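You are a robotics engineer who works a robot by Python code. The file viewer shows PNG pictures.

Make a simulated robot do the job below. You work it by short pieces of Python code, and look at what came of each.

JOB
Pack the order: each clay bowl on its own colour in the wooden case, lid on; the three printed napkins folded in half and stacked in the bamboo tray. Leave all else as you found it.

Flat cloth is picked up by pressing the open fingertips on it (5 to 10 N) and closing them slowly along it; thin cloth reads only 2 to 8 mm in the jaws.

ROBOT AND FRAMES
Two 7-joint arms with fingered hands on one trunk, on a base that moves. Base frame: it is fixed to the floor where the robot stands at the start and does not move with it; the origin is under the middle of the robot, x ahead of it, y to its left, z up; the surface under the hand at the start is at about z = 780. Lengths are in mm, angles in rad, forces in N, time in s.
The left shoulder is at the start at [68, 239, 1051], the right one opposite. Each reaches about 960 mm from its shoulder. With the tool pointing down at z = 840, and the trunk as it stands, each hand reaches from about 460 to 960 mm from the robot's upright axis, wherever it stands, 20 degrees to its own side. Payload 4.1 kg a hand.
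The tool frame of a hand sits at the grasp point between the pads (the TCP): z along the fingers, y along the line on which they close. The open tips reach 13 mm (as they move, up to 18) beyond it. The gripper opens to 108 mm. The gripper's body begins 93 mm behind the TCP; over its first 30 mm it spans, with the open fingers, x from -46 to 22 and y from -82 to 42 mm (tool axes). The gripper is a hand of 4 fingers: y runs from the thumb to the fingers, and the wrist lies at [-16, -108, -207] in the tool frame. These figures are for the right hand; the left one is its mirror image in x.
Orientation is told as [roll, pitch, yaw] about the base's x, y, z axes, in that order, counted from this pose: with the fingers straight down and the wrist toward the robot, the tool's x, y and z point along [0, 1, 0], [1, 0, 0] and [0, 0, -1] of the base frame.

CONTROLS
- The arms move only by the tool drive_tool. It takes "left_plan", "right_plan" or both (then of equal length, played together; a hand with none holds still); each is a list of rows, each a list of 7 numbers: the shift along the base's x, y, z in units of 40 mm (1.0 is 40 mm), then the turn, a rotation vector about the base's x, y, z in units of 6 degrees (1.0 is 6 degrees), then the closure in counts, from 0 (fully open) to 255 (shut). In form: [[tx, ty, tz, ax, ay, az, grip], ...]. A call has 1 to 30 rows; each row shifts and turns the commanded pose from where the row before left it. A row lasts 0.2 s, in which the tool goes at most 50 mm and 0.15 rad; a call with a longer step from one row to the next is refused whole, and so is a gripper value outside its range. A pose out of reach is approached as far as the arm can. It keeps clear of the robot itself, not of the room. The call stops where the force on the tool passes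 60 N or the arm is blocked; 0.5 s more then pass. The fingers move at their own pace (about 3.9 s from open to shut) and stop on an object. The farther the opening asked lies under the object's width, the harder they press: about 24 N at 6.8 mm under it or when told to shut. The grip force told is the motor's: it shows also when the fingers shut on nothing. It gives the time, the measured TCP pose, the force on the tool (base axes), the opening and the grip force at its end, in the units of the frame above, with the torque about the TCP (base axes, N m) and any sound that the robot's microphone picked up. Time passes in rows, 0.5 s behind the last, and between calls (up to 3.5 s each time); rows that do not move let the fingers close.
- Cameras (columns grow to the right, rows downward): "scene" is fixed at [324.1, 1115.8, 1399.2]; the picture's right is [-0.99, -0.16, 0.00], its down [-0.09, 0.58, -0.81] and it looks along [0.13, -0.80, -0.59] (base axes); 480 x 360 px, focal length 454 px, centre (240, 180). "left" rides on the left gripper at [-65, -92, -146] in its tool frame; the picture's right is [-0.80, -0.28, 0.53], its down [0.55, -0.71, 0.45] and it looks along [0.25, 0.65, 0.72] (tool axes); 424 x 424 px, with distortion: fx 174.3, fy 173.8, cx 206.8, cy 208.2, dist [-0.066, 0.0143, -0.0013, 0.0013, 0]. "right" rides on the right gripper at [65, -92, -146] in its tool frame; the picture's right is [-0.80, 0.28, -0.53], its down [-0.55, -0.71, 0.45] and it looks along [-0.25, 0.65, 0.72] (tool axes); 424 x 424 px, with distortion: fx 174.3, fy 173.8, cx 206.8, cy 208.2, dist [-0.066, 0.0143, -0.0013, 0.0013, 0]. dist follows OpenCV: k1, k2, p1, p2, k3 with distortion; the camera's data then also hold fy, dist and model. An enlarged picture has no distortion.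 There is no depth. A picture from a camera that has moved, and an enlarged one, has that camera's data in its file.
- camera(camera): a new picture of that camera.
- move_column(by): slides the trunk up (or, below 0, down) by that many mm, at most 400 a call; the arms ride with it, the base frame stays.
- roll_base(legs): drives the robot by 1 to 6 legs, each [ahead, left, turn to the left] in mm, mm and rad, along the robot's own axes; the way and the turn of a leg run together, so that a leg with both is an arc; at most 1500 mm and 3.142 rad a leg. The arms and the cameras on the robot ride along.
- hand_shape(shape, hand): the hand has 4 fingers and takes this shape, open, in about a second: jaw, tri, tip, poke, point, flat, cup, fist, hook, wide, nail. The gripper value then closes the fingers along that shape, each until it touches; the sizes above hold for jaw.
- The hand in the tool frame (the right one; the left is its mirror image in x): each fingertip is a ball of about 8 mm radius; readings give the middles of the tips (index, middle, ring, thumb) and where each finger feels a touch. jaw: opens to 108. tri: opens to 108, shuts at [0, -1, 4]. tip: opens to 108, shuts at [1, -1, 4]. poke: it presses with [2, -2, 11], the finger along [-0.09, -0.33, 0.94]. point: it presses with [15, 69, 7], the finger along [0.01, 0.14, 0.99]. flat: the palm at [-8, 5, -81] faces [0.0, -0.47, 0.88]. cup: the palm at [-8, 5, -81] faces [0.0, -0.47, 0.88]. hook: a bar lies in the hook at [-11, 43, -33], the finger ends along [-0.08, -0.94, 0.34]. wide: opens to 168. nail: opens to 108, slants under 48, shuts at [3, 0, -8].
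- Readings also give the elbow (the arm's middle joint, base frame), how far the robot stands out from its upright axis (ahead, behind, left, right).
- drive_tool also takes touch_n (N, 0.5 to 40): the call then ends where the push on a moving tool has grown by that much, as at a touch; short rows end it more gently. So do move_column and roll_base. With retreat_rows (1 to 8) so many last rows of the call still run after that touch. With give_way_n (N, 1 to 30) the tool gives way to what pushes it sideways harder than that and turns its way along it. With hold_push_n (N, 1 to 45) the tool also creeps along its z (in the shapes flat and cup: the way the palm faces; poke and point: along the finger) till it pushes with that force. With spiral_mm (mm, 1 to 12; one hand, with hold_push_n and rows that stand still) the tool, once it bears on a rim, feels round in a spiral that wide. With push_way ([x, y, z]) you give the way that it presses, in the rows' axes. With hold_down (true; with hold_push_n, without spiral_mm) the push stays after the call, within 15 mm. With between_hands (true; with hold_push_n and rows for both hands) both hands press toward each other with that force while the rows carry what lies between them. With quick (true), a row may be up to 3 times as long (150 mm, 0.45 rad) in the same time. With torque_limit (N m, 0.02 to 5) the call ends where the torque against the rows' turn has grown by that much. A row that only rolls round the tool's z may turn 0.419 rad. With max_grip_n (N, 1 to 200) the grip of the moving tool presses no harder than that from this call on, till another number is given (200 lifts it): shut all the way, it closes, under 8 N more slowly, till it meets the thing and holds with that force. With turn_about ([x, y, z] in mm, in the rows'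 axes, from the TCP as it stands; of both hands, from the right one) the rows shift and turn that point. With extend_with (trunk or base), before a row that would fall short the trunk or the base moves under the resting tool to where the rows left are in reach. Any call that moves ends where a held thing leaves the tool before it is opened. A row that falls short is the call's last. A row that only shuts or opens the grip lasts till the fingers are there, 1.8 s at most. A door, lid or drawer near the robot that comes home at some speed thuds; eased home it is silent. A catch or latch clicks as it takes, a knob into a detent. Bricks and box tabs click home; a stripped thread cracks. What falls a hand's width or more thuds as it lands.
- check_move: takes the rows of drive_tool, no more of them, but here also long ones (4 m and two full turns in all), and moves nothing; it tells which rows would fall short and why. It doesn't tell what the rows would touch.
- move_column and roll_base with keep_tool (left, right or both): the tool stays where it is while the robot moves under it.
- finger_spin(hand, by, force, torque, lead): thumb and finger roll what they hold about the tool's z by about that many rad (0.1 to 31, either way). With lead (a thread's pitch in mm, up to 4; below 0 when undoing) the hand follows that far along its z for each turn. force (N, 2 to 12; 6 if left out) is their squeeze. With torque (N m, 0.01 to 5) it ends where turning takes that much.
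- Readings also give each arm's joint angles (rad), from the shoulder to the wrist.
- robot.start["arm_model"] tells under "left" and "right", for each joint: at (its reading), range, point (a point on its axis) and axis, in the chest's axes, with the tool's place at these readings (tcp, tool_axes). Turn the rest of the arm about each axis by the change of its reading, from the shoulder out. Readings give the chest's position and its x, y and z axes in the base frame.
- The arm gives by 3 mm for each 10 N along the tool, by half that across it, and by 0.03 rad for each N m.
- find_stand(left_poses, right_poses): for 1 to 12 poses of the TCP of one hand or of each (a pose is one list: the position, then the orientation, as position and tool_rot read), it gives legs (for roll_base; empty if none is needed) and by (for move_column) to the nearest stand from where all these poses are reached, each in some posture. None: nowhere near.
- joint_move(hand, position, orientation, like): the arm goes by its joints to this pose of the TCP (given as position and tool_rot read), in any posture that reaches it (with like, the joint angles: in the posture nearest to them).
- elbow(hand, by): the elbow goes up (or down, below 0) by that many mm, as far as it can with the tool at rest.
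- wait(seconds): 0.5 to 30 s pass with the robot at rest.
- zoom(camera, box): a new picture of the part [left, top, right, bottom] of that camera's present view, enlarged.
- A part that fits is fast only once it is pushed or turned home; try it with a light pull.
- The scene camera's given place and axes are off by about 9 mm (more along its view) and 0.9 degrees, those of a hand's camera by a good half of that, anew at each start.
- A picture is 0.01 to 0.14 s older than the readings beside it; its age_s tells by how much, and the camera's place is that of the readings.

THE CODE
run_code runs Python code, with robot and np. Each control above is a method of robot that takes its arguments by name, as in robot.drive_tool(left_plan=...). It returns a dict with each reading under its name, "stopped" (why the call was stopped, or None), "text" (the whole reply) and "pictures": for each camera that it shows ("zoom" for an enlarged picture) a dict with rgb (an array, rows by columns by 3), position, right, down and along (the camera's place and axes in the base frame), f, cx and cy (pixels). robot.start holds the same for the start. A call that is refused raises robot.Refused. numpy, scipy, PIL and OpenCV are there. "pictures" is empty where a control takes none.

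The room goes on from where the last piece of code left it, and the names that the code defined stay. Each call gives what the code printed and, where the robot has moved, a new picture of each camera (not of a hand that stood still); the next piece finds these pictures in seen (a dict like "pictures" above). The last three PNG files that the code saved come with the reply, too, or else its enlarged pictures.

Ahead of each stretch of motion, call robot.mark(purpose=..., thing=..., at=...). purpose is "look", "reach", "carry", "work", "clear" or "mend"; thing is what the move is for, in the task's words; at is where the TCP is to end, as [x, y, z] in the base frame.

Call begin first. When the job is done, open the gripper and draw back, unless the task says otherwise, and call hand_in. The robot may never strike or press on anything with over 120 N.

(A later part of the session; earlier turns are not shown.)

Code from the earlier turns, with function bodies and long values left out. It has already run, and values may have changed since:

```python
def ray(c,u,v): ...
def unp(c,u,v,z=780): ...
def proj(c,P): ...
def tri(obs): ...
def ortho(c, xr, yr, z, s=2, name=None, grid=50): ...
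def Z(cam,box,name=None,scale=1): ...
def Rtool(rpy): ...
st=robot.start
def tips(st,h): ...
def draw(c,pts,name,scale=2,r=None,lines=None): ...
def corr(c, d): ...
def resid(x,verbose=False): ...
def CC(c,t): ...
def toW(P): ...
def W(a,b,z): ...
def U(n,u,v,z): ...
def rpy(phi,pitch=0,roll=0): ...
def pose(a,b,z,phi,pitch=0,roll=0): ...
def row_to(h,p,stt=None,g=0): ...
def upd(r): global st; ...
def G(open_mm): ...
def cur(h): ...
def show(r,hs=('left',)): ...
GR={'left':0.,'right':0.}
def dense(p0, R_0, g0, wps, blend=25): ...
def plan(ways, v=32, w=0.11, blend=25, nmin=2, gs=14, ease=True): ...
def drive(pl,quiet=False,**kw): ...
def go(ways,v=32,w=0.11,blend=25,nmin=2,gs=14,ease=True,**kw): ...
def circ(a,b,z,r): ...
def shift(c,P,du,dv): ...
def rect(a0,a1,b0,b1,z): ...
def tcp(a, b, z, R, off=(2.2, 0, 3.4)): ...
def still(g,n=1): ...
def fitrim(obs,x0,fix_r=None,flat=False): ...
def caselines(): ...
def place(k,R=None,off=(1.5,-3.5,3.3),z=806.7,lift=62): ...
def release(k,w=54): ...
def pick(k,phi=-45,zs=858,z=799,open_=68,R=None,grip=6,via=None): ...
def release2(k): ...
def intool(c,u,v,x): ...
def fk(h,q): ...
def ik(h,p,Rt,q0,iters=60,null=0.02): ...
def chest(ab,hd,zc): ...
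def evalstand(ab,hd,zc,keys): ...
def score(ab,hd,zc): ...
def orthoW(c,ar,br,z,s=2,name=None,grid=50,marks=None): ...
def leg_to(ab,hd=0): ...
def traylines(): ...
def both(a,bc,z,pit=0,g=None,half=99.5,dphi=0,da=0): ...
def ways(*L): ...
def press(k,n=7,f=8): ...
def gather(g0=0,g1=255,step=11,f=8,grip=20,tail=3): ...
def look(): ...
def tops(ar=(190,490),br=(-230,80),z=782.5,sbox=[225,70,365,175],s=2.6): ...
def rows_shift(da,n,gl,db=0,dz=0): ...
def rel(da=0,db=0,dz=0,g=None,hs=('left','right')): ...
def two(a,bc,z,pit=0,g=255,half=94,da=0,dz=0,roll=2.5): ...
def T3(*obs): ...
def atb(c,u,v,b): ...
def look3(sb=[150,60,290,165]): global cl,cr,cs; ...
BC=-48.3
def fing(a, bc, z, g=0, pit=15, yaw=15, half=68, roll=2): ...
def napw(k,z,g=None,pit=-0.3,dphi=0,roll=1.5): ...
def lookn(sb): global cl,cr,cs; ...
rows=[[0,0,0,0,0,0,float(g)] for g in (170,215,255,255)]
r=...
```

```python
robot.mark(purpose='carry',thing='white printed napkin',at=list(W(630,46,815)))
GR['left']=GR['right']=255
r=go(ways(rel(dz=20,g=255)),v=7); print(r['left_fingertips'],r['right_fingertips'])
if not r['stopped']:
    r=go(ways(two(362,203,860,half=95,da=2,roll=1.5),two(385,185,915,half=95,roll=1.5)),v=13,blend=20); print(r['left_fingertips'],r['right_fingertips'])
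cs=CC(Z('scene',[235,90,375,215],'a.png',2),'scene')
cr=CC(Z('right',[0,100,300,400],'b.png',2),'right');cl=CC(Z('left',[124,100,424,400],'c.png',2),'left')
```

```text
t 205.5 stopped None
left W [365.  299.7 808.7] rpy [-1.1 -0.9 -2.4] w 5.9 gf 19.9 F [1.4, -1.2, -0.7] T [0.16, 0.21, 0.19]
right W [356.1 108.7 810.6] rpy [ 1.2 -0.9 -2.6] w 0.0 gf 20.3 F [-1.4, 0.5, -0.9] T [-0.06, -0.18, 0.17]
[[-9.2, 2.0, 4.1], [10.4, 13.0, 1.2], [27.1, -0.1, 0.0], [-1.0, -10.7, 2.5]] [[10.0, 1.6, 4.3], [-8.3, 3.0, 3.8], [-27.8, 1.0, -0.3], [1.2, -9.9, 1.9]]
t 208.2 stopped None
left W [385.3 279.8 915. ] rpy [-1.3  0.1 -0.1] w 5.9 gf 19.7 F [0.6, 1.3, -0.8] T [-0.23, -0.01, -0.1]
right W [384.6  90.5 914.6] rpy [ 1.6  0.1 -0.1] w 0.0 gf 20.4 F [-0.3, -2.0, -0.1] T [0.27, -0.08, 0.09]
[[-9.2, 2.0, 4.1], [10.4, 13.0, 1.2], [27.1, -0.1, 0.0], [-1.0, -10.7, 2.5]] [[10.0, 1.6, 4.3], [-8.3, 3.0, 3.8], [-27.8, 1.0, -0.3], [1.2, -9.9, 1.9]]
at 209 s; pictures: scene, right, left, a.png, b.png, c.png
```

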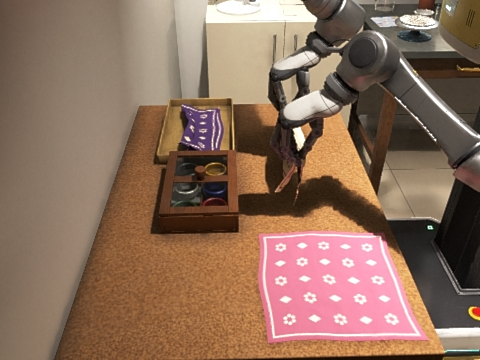

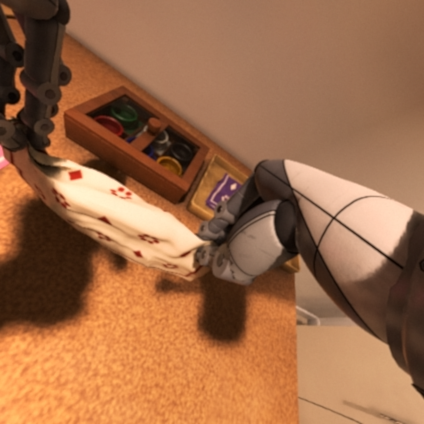

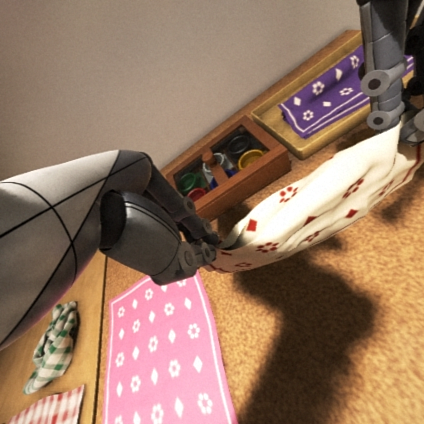

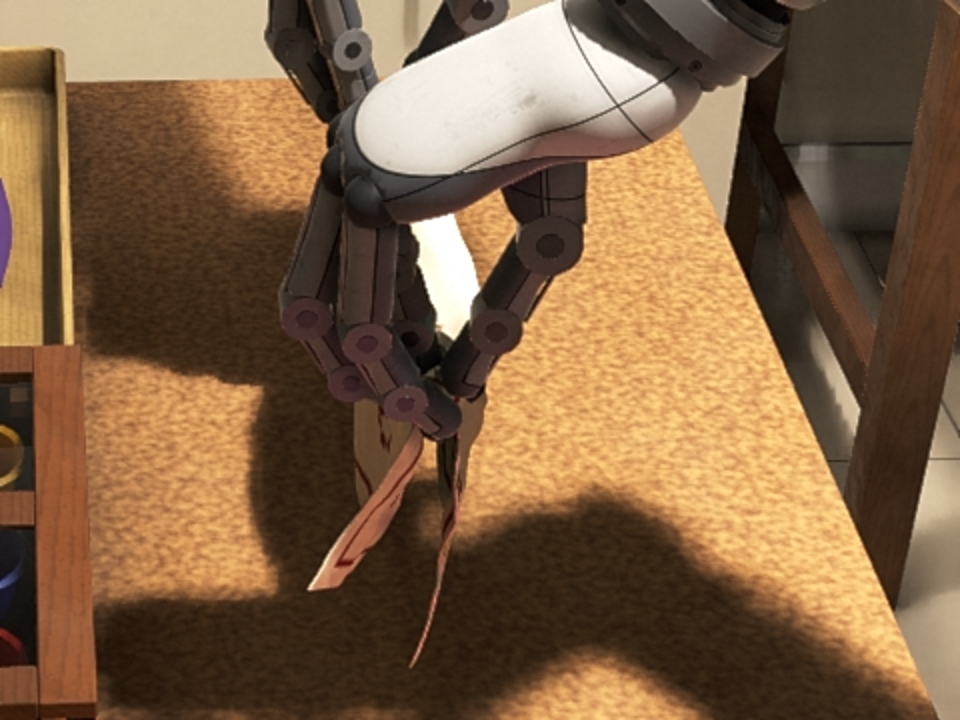

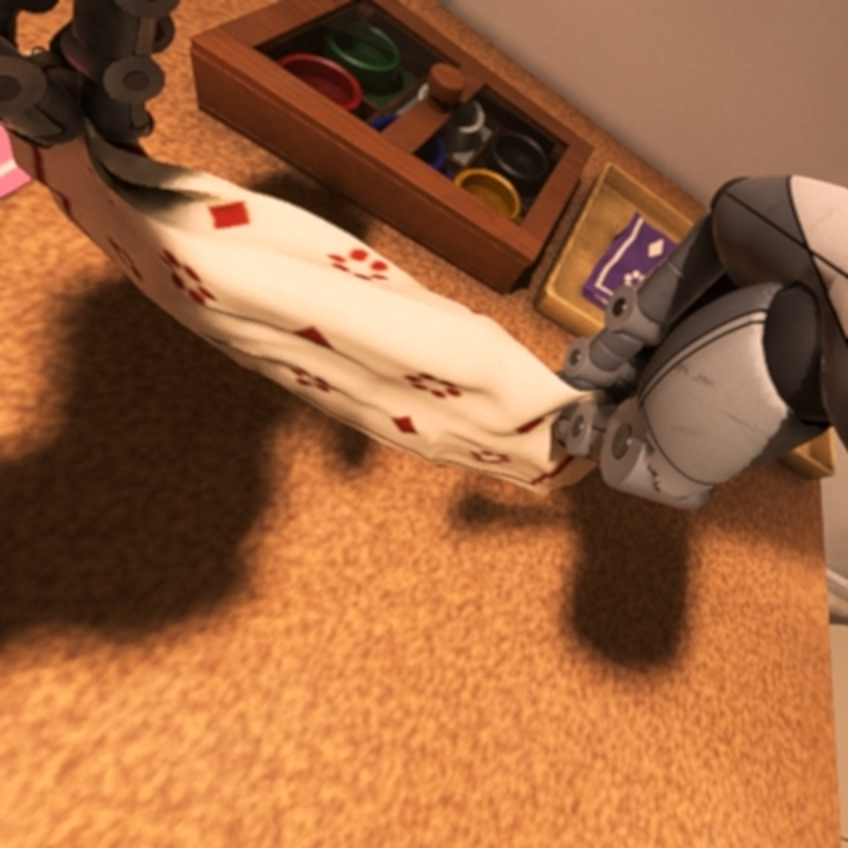

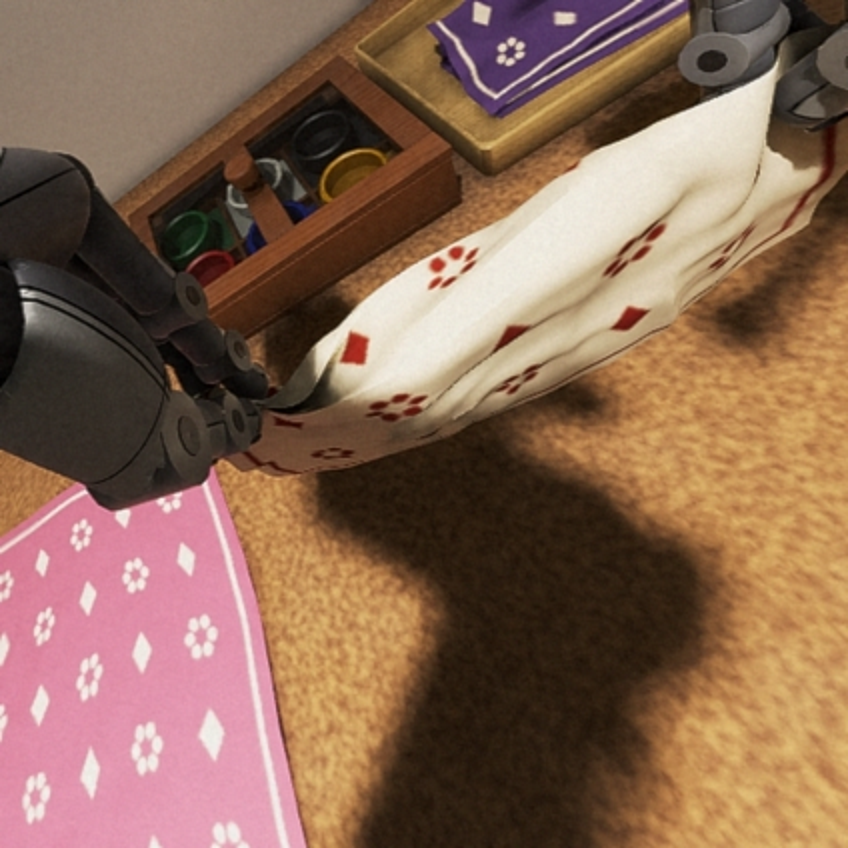

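```python
for b in (300,310,320): print(b,'near',atb(cs,410,667,b),'far',atb(cs,308,590,b))
print('row3 fl',T3((cl,453,267),(cr,359,264)),'row3 d',T3((cl,355,348),(cr,229,215)))
print('row4',T3((cl,397,407),(cr,187,277)),T3((cl,513,336),(cr,314,336)),T3((cl,635,250),(cr,433,385)))
print('row5',T3((cl,332,454),(cr,124,260)),T3((cl,519,379),(cr,310,379)),T3((cl,630,318),(cr,404,425)),T3((cl,732,248),(cr,489,457)))
c4=CC(Z('scene',[255,120,335,215],'a.png',2),'scene')
```

```text
300 near [389.6 300.  803.2] far [428.2 300.  839. ]
310 near [391.4 310.  811.3] far [429.5 310.  846.7]
320 near [393.1 320.  819.5] far [430.7 320.  854.3]
row3 fl (array([387. , 188.5, 910.4]), array([1.3, 1.3])) row3 d (array([382.3, 230.5, 904. ]), array([0.7, 0.7]))
row4 (array([361.8, 229.3, 891.1]), array([1.2, 1.2])) (array([361.5, 186.4, 898.5]), array([1.3, 1.3])) (array([366.1, 144.7, 899.8]), array([1.2, 1.2]))
row5 (array([372.8, 267.8, 848.6]), array([0.7, 0.7])) (array([363.2, 185.9, 853.2]), array([1.2, 1.2])) (array([362.6, 144.2, 858.4]), array([1.1, 1.1])) (array([367.6, 104.9, 858. ]), array([1., 1.]))
at 209 s; pictures: a.png
```

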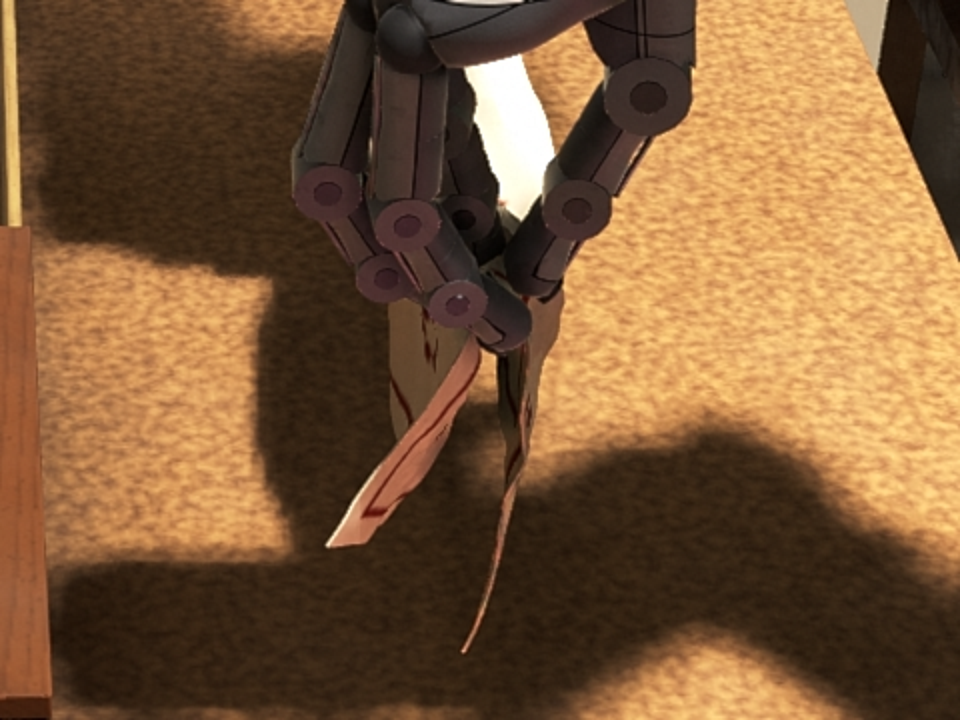

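```python
hf=95
wy=ways(two(415,60,912,half=hf),two(435,-45,895,half=hf),two(480,BC,872,3,half=hf),two(540,BC,863,8,half=hf),two(590,BC,850,13,half=hf))
pl=plan(wy,v=22,blend=30); ck=robot.check_move(**pl)['text']; print(len(pl['left_plan']),ck)
if ck.startswith('every'):
    r=drive(pl); print(r['left_fingertips'],r['right_fingertips'],r['left_elbow'])
look3([150,70,280,168])
```

```text
20 every row is in reach
left fingertips at the last pose, as now bent (base frame): [[574.0, 144.0, 846.0], [582.0, 165.0, 846.0], [567.0, 180.0, 849.0], [561.0, 150.0, 851.0]]
right fingertips at the last pose, as now bent (base frame): [[605.0, -24.0, 846.0], [610.0, -42.0, 845.0], [612.0, -61.0, 849.0], [596.0, -35.0, 850.0]]
t 213.9 stopped None
left W [590.3  46.5 849.7] rpy [-2.8 12.9 -0. ] w 5.9 gf 20.5 F [-0.6, -0.2, 0.3] T [0.16, -0.1, 0.16]
right W [ 590.7 -144.5  849.9] rpy [ 2.6 12.8 -0. ] w 0.0 gf 19.7 F [-1.9, -0.2, 0.7] T [0.03, 0.06, 0.14]
[[-9.2, 2.0, 4.1], [10.4, 13.0, 1.2], [27.1, -0.1, 0.0], [-0.9, -10.5, 2.5]] [[10.0, 1.6, 4.3], [-8.3, 3.0, 3.8], [-27.8, 1.0, -0.3], [1.2, -9.9, 1.9]] [202.0, 310.0, 1005.0]
at 214 s; pictures: scene, right, left, a.png, b.png, c.png
```

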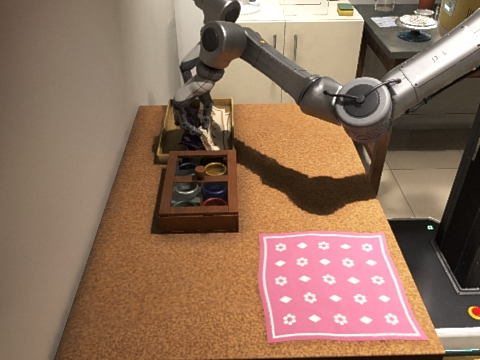

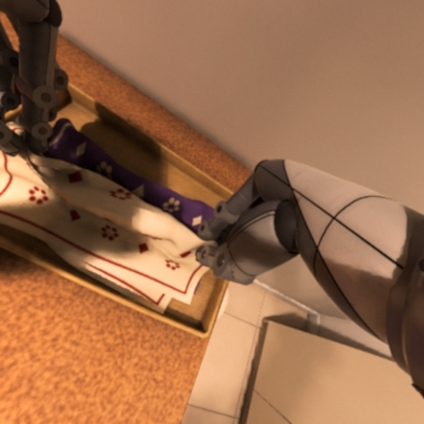

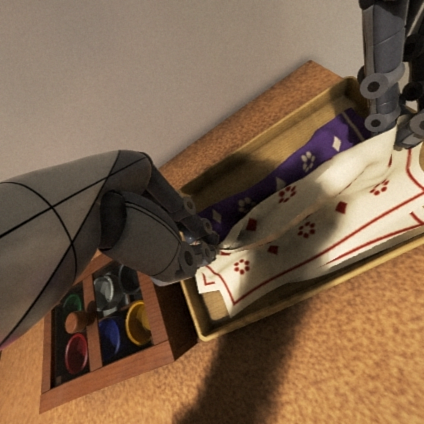

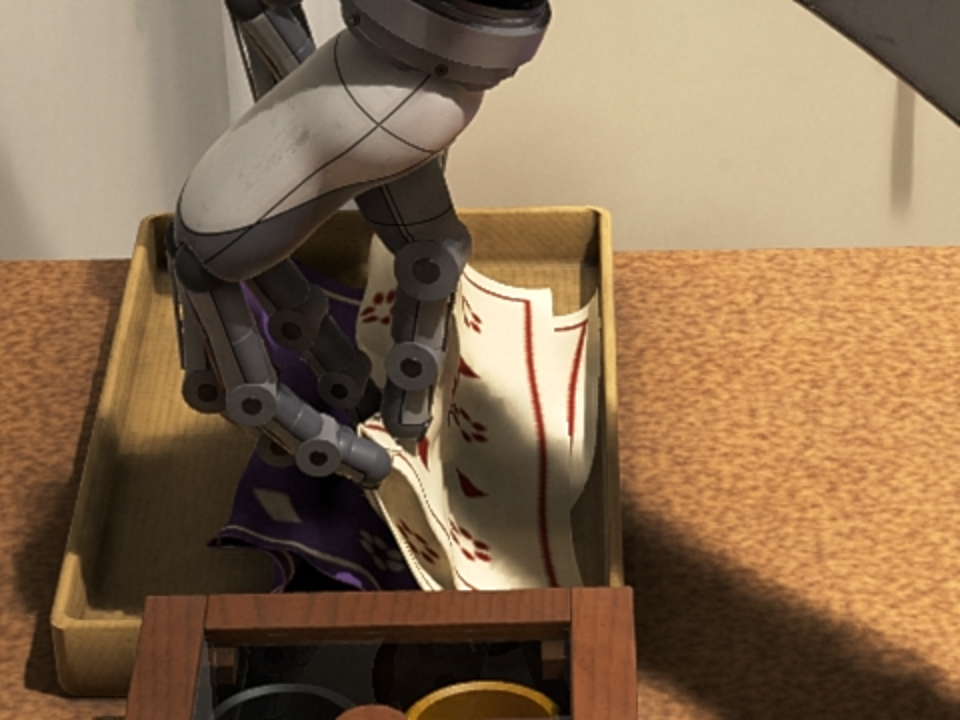

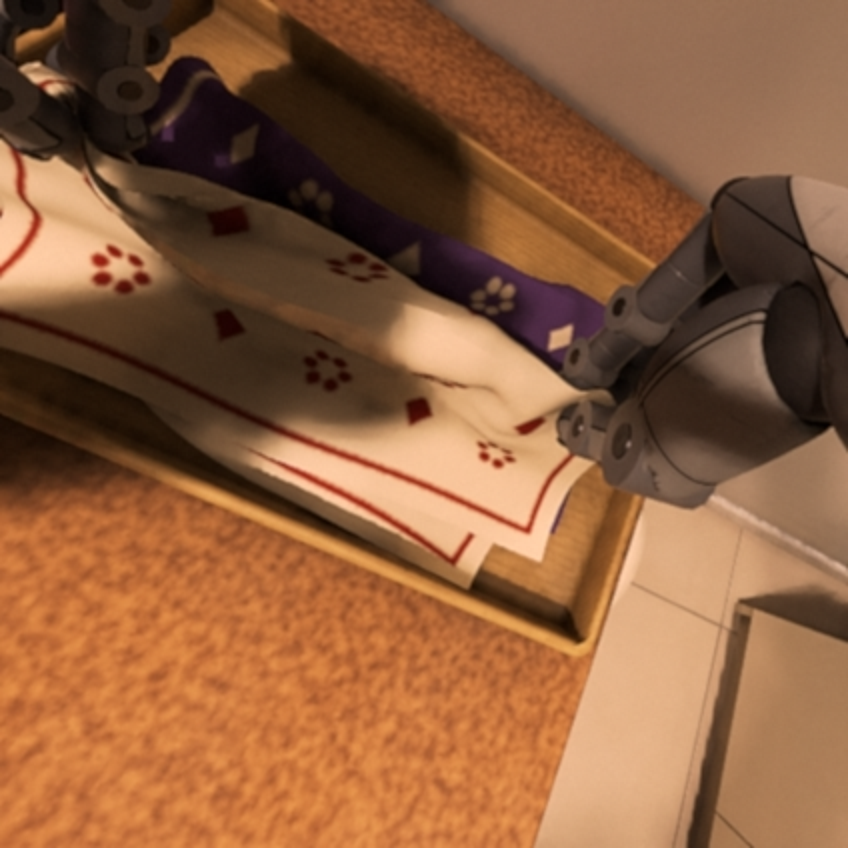

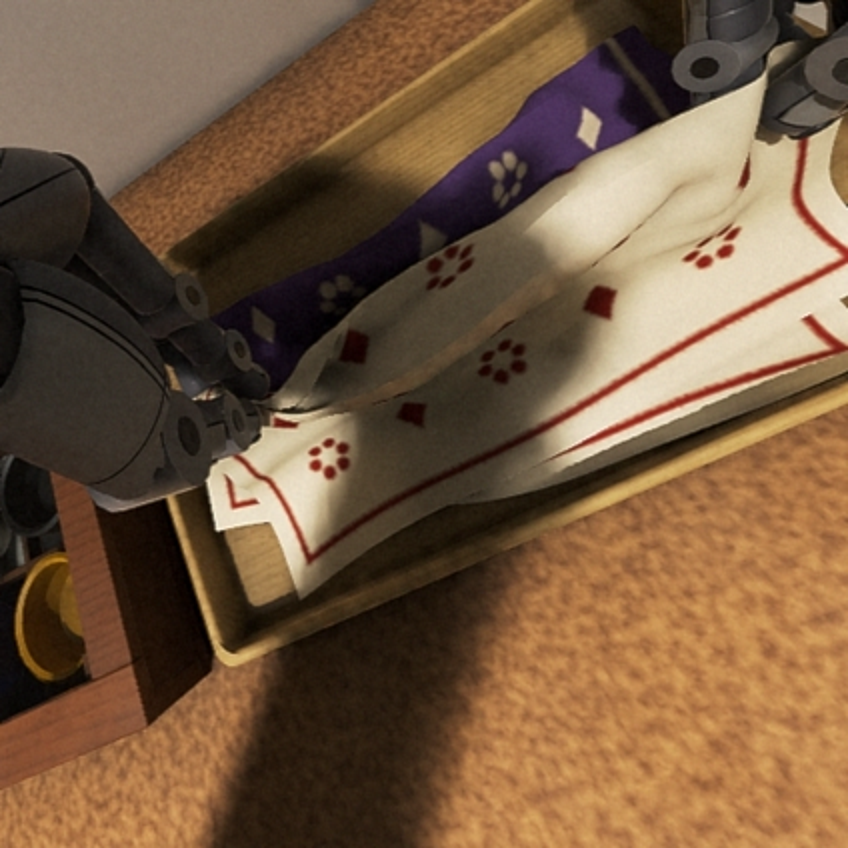

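```python
print('top L',U(cl,300,600,789),'bot L',U(cl,216,530,789),U(cl,216,530,795))
print('top R',U(cr,541,562,790),T3((cr,541,562),(cs,551,288)),'bot R',U(cr,470,588,790),T3((cr,470,588),(cs,596,292)))
print('bot R border corner',T3((cr,454,562),(cl,841,349)),T3((cr,454,562),(cs,586,320)))
print('top mid border',U(cl,500,447,792),U(cr,290,432,792))
tops((490,720),(-220,120),790,[150,70,280,168],s=2.6)
```

```text
top L [516.8  73.3 789. ] bot L [556.1  99.5 789. ] [555.6  96.4 795. ]
top R [ 533.9 -174.7  790. ] (array([ 533.3, -176.2,  786.4]), array([0.5, 0.5])) bot R [ 513.8 -149.2  790. ] (array([ 514.8, -146.4,  799.6]), array([0., 0.]))
bot R border corner (array([ 519. , -139.9,  781.4]), array([0.2, 0.2])) (array([ 519.5, -137.4,  791.9]), array([0.6, 0.6]))
top mid border [536.3 -29.  792. ] [537.3 -53.2 792. ]
at 214 s; pictures: a.png, b.png, c.png
```

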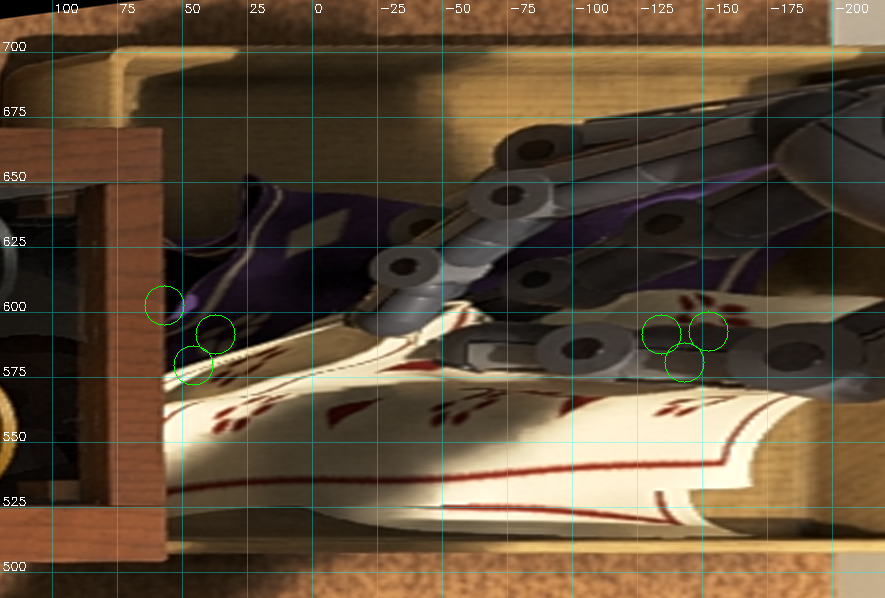

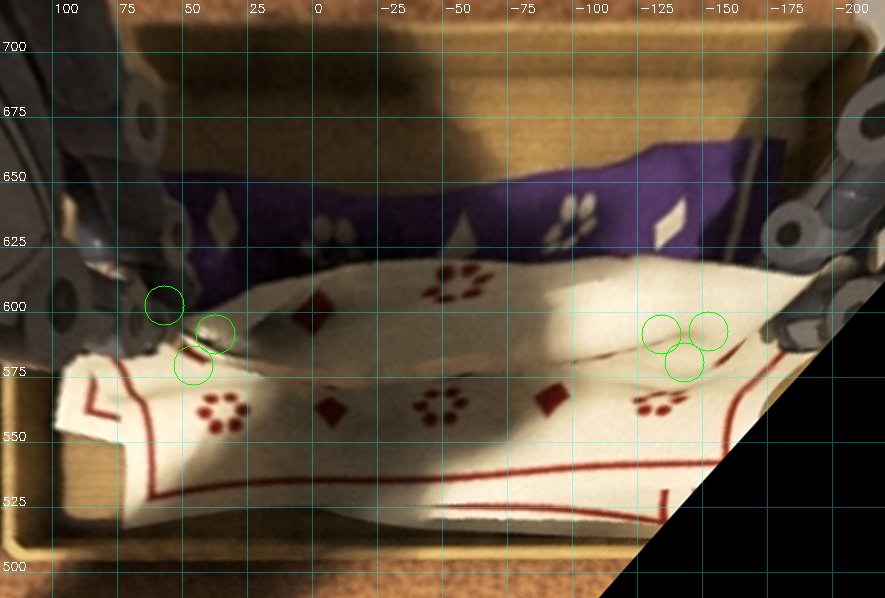

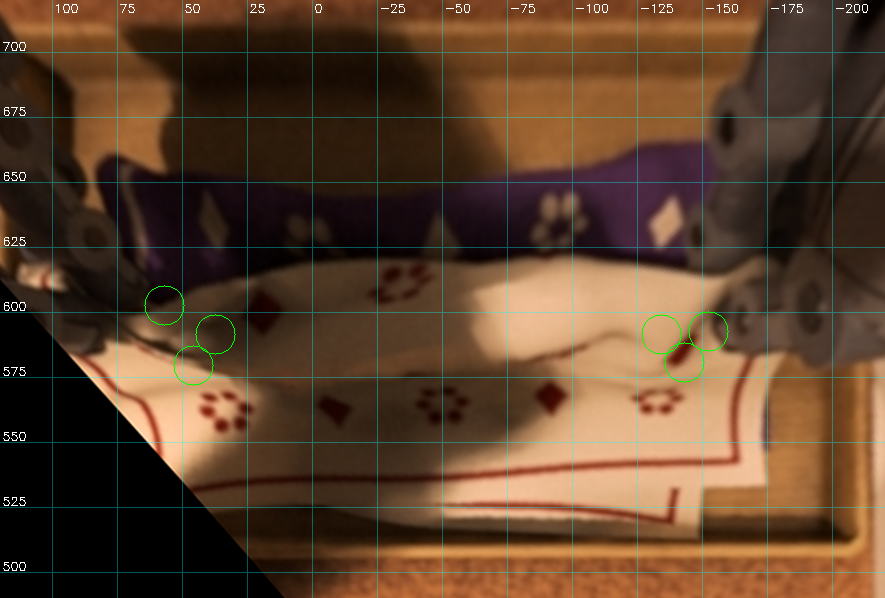

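```python
robot.mark(purpose='work',thing='white printed napkin',at=list(W(636,-142,826)))
def lr(L,Rr_,g=255):
    return {'left':(W(*L[:3]),rpy(0,L[3],-2.5),g),'right':(W(*Rr_[:3]),rpy(0,Rr_[3],2.5),g)}
r=go(ways(lr((590,45,848,13),(606,-141,884,10))),v=8)
print(r['left_fingertips'],r['right_fingertips'])
look3([150,70,280,168])
```

```text
t 215.8 stopped None
left W [589.7  44.9 848.2] rpy [-2.2 12.9  0.2] w 5.9 gf 20.1 F [0.4, 1.1, 1.8] T [-0.2, 0.02, 0.09]
right W [ 605.6 -140.6  883.9] rpy [ 2.7 10.3 -0. ] w 0.0 gf 20.1 F [-1.7, -0.1, -0.6] T [0.05, -0.07, -0.04]
[[-9.2, 2.0, 4.1], [10.4, 13.0, 1.2], [27.1, -0.1, 0.0], [-0.9, -10.5, 2.5]] [[10.0, 1.6, 4.3], [-8.3, 3.0, 3.8], [-27.8, 1.0, -0.3], [1.2, -9.9, 1.9]]
at 216 s; pictures: scene, right, a.png, b.png, c.png
```

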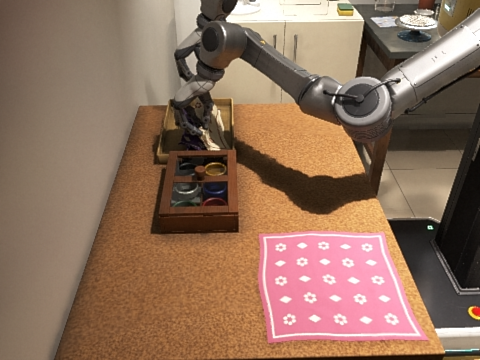

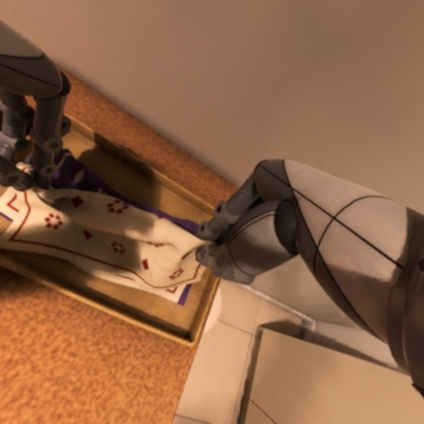

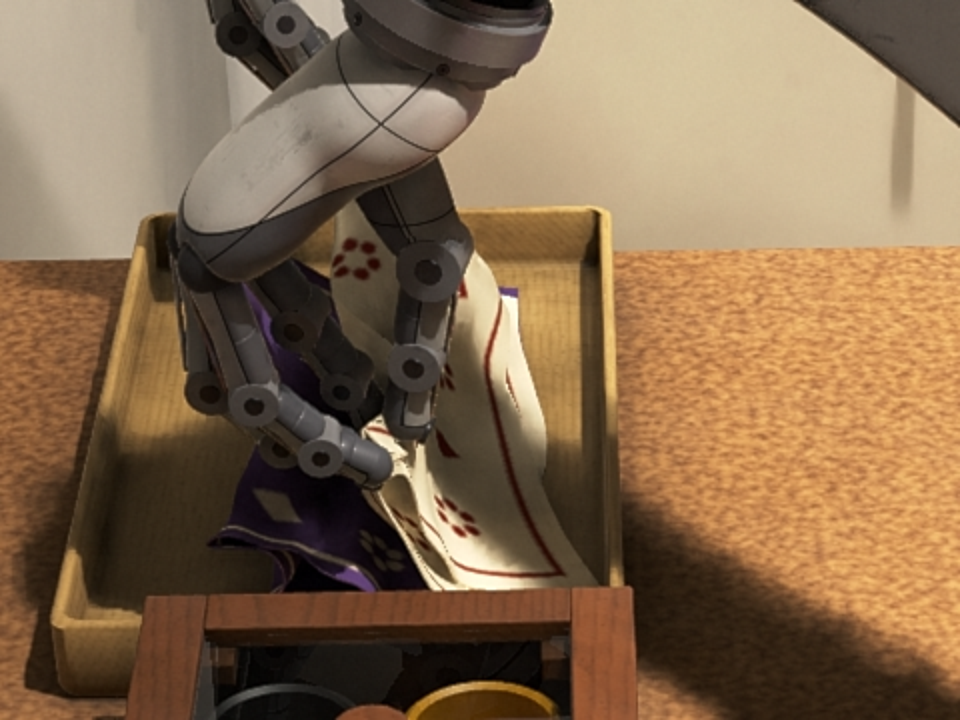

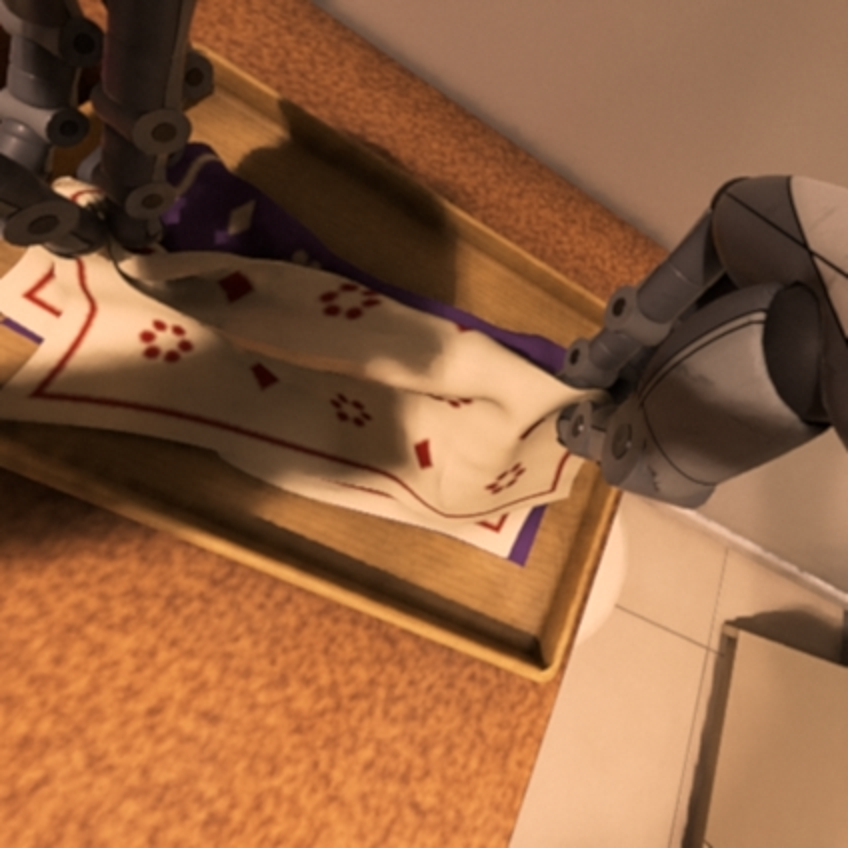

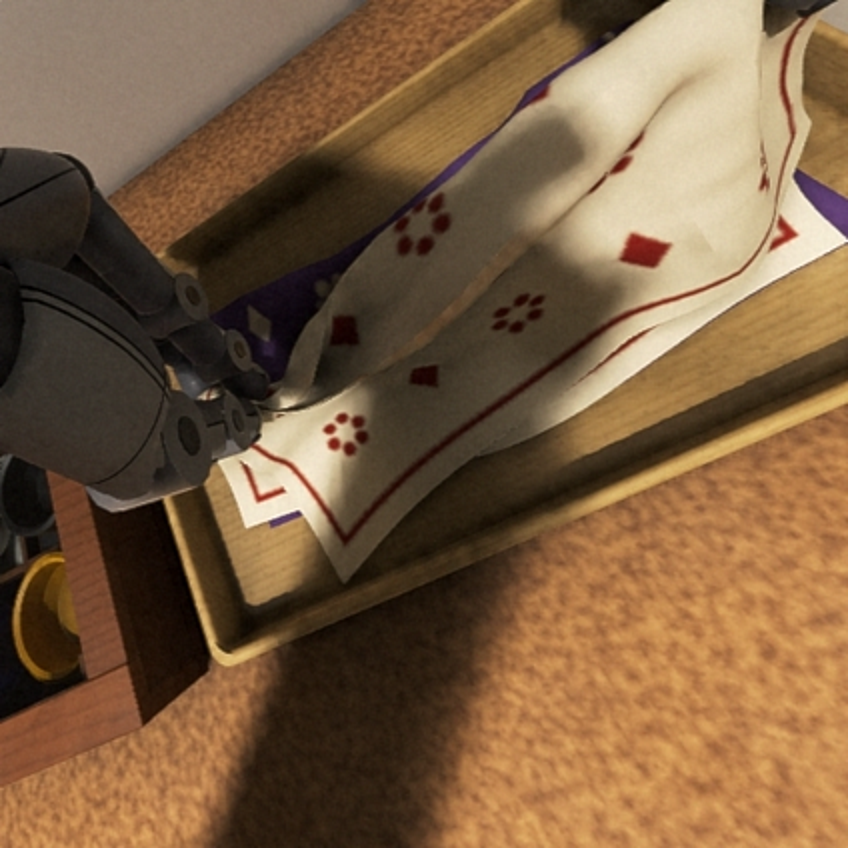

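```python
print('top L',U(cl,345,583,789),'bot L',U(cl,245,528,790),T3((cl,345,541),(cr,34,395)))
print('bot R',U(cr,509,560,790),'purple R',U(cr,525,566,787),'purple L',U(cl,270,528,787))
print('top R corner',T3((cr,570,496),(cl,810,130)),'border',T3((cr,555,488),(cl,793,128)),'flower',T3((cr,505,479),(cl,765,170)))
print('row5',T3((cl,347,433),(cr,166,341)),T3((cl,518,313),(cr,351,410)),T3((cl,645,250),(cr,423,454)))
```

```text
top L [515.3  50.6 789. ] bot L [550.5  83.1 790. ] (array([528.4,  46. , 777.6]), array([0.1, 0.1]))
bot R [ 546.8 -167.   790. ] purple R [ 547.4 -177.4  787. ] purple L [546.   72.9 787. ]
top R corner (array([ 587.8, -188.8,  782.5]), array([1.1, 1.1])) border (array([ 585.7, -171. ,  802.1]), array([0.1, 0.1])) flower (array([ 574. , -137.7,  826.5]), array([1.3, 1.3]))
row5 (array([566.9,  20.9, 788.7]), array([0.3, 0.3])) (array([574.2, -62.4, 805.4]), array([0.1, 0.1])) (array([569.1, -99.6, 824.7]), array([0.2, 0.2]))
at 216 s; pictures: none, as the robot has not moved
```

```python
r=go(ways(lr((590,45,848,13),(574,-136,886,10)),lr((591,45,846,13),(573,-136,872,11))),v=8,blend=6)
look3([150,70,280,168])
```

```text
t 217.9 stopped None
left W [590.1  44.7 845.8] rpy [-2.7 13.1  0.1] w 5.9 gf 19.7 F [-0.6, -0.6, 0.1] T [-0.01, -0.18, 0.21]
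right W [ 572.9 -136.4  871.9] rpy [ 2.2 10.5 -0.1] w 0.0 gf 20.2 F [-0.7, -1.5, 1.1] T [0.14, 0.12, 0.19]
at 218 s; pictures: scene, right, a.png, b.png, c.png
```

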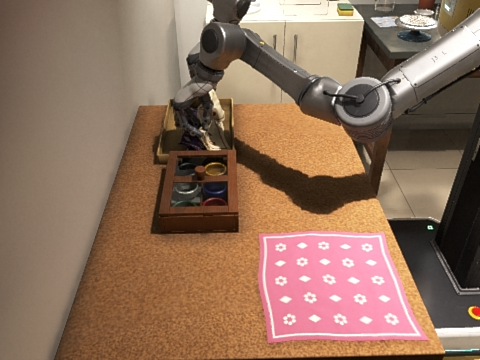

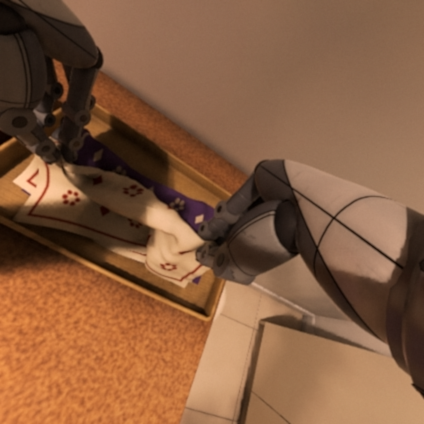

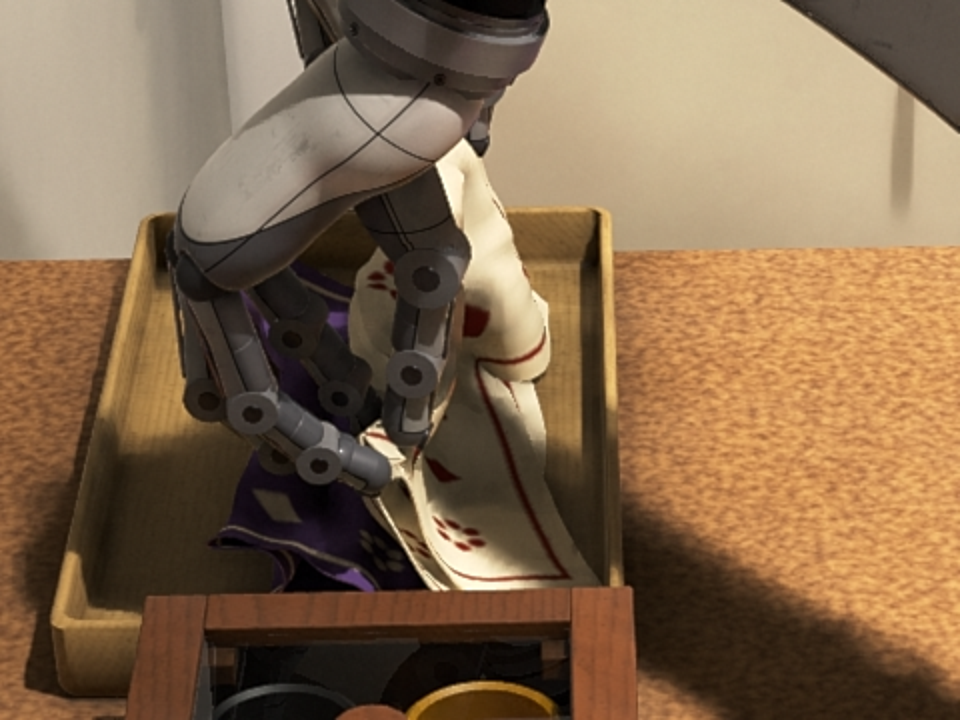

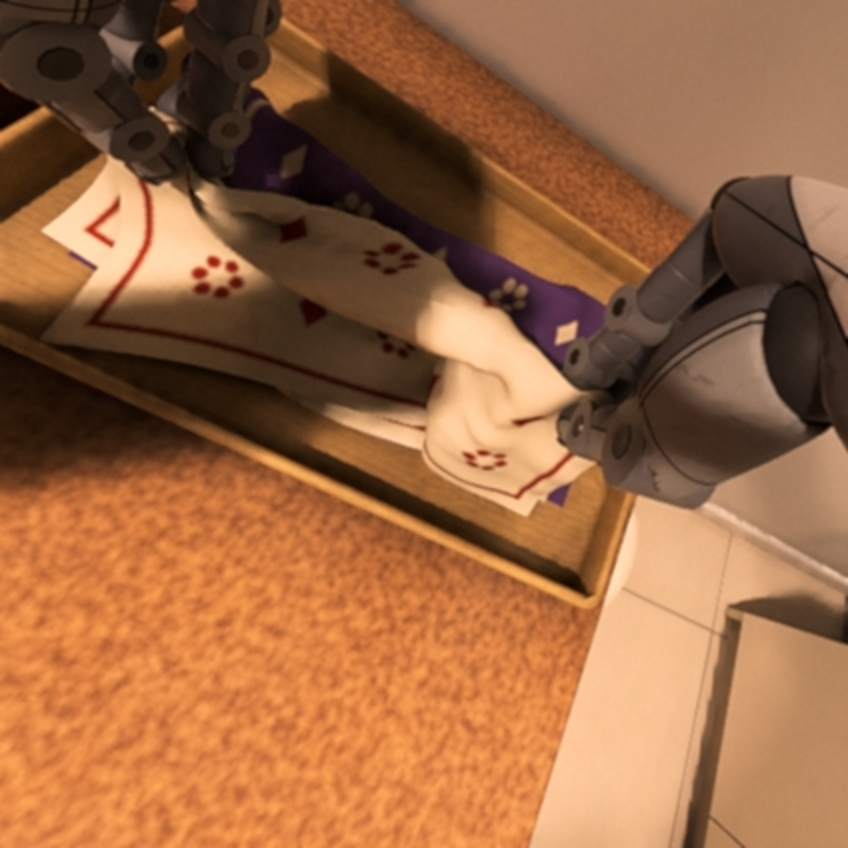

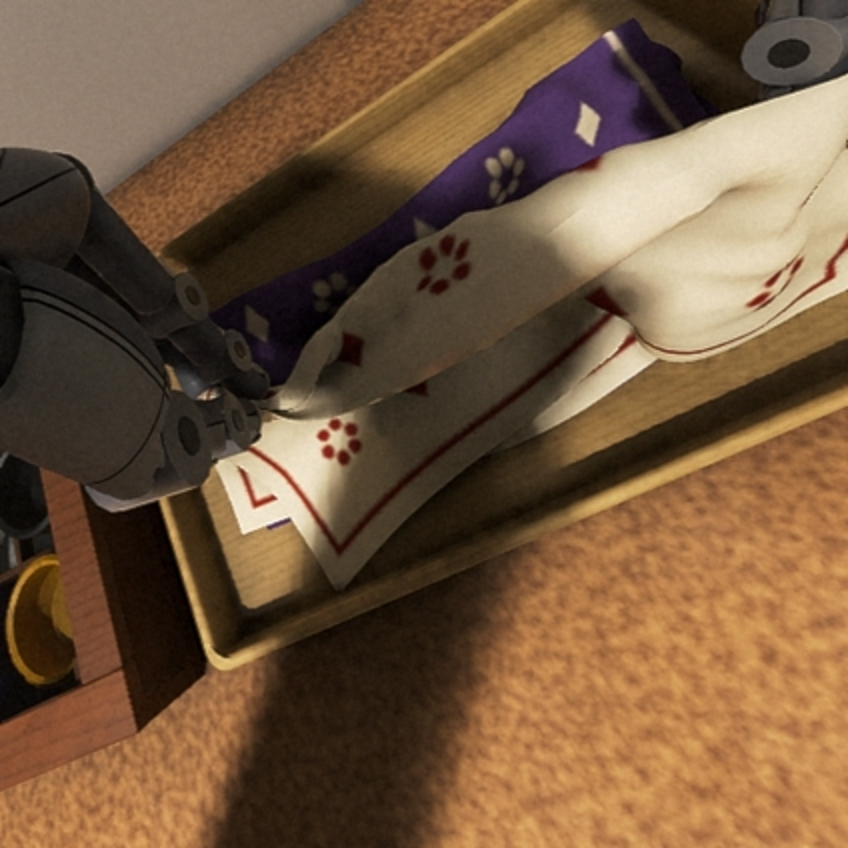

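```python
show(st) if False else None
look3([150,70,280,168])
```

```text
at 218 s; pictures: a.png, b.png, c.png
```

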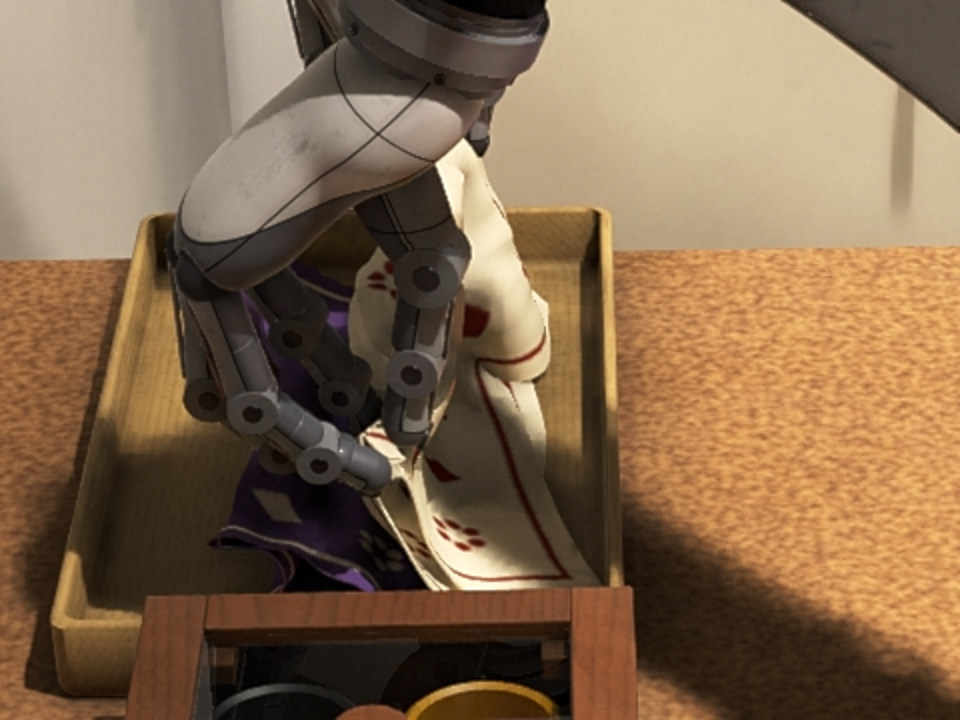

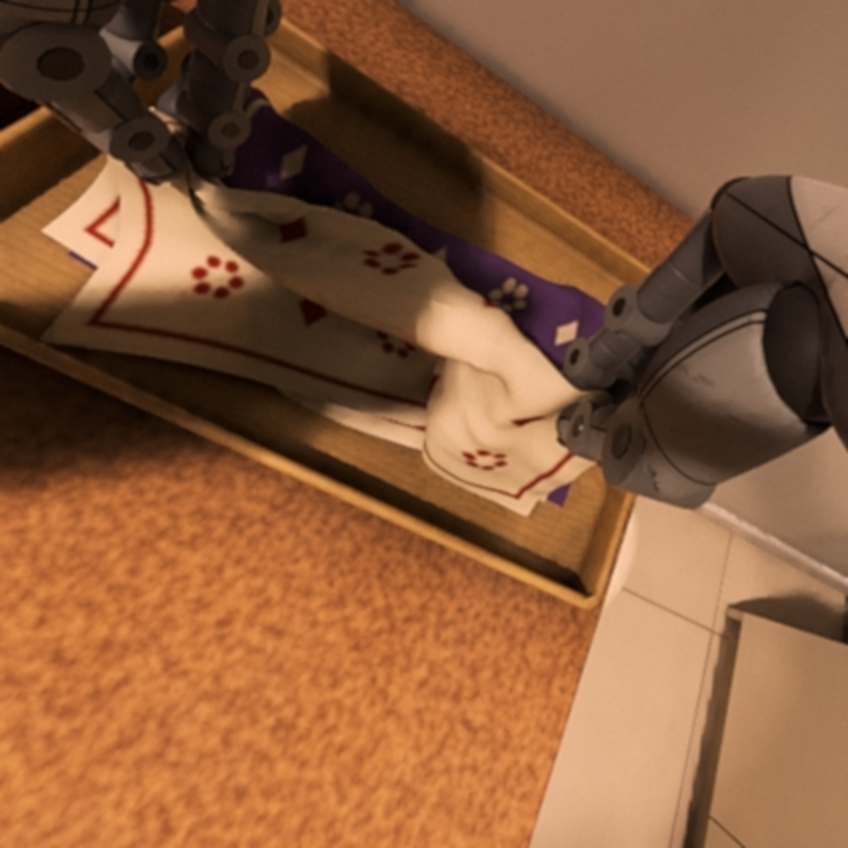

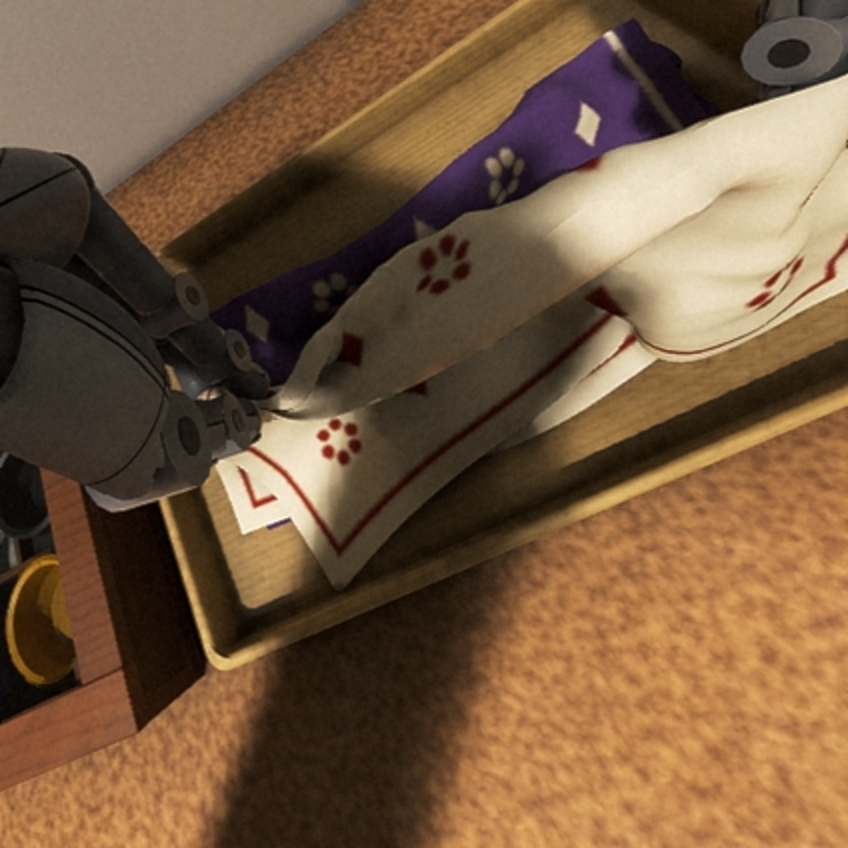

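```python
robot.mark(purpose="work", thing="white napkin", at=[float(x) for x in W(616,46,823)])
r=go(ways(lr((604,45.5,838,14),(606,-141,859,13)), lr((616,46,823,15),(632,-144,829,15))),v=14,blend=20)
look3([150,70,280,168])
```

```text
t 220.0 stopped None
left W [616.5  46.4 822.9] rpy [-2.6 15.2  0.1] w 5.9 gf 20.1 F [-0.1, -0.1, 0.9] T [0.08, -0.05, 0.15]
right W [ 632.1 -143.2  828.7] rpy [ 2.5 15.2  0.1] w 0.0 gf 19.7 F [-0.4, -1.1, -0.7] T [0.31, -0.18, 0.07]
at 220 s; pictures: scene, right, left, a.png, b.png, c.png
```

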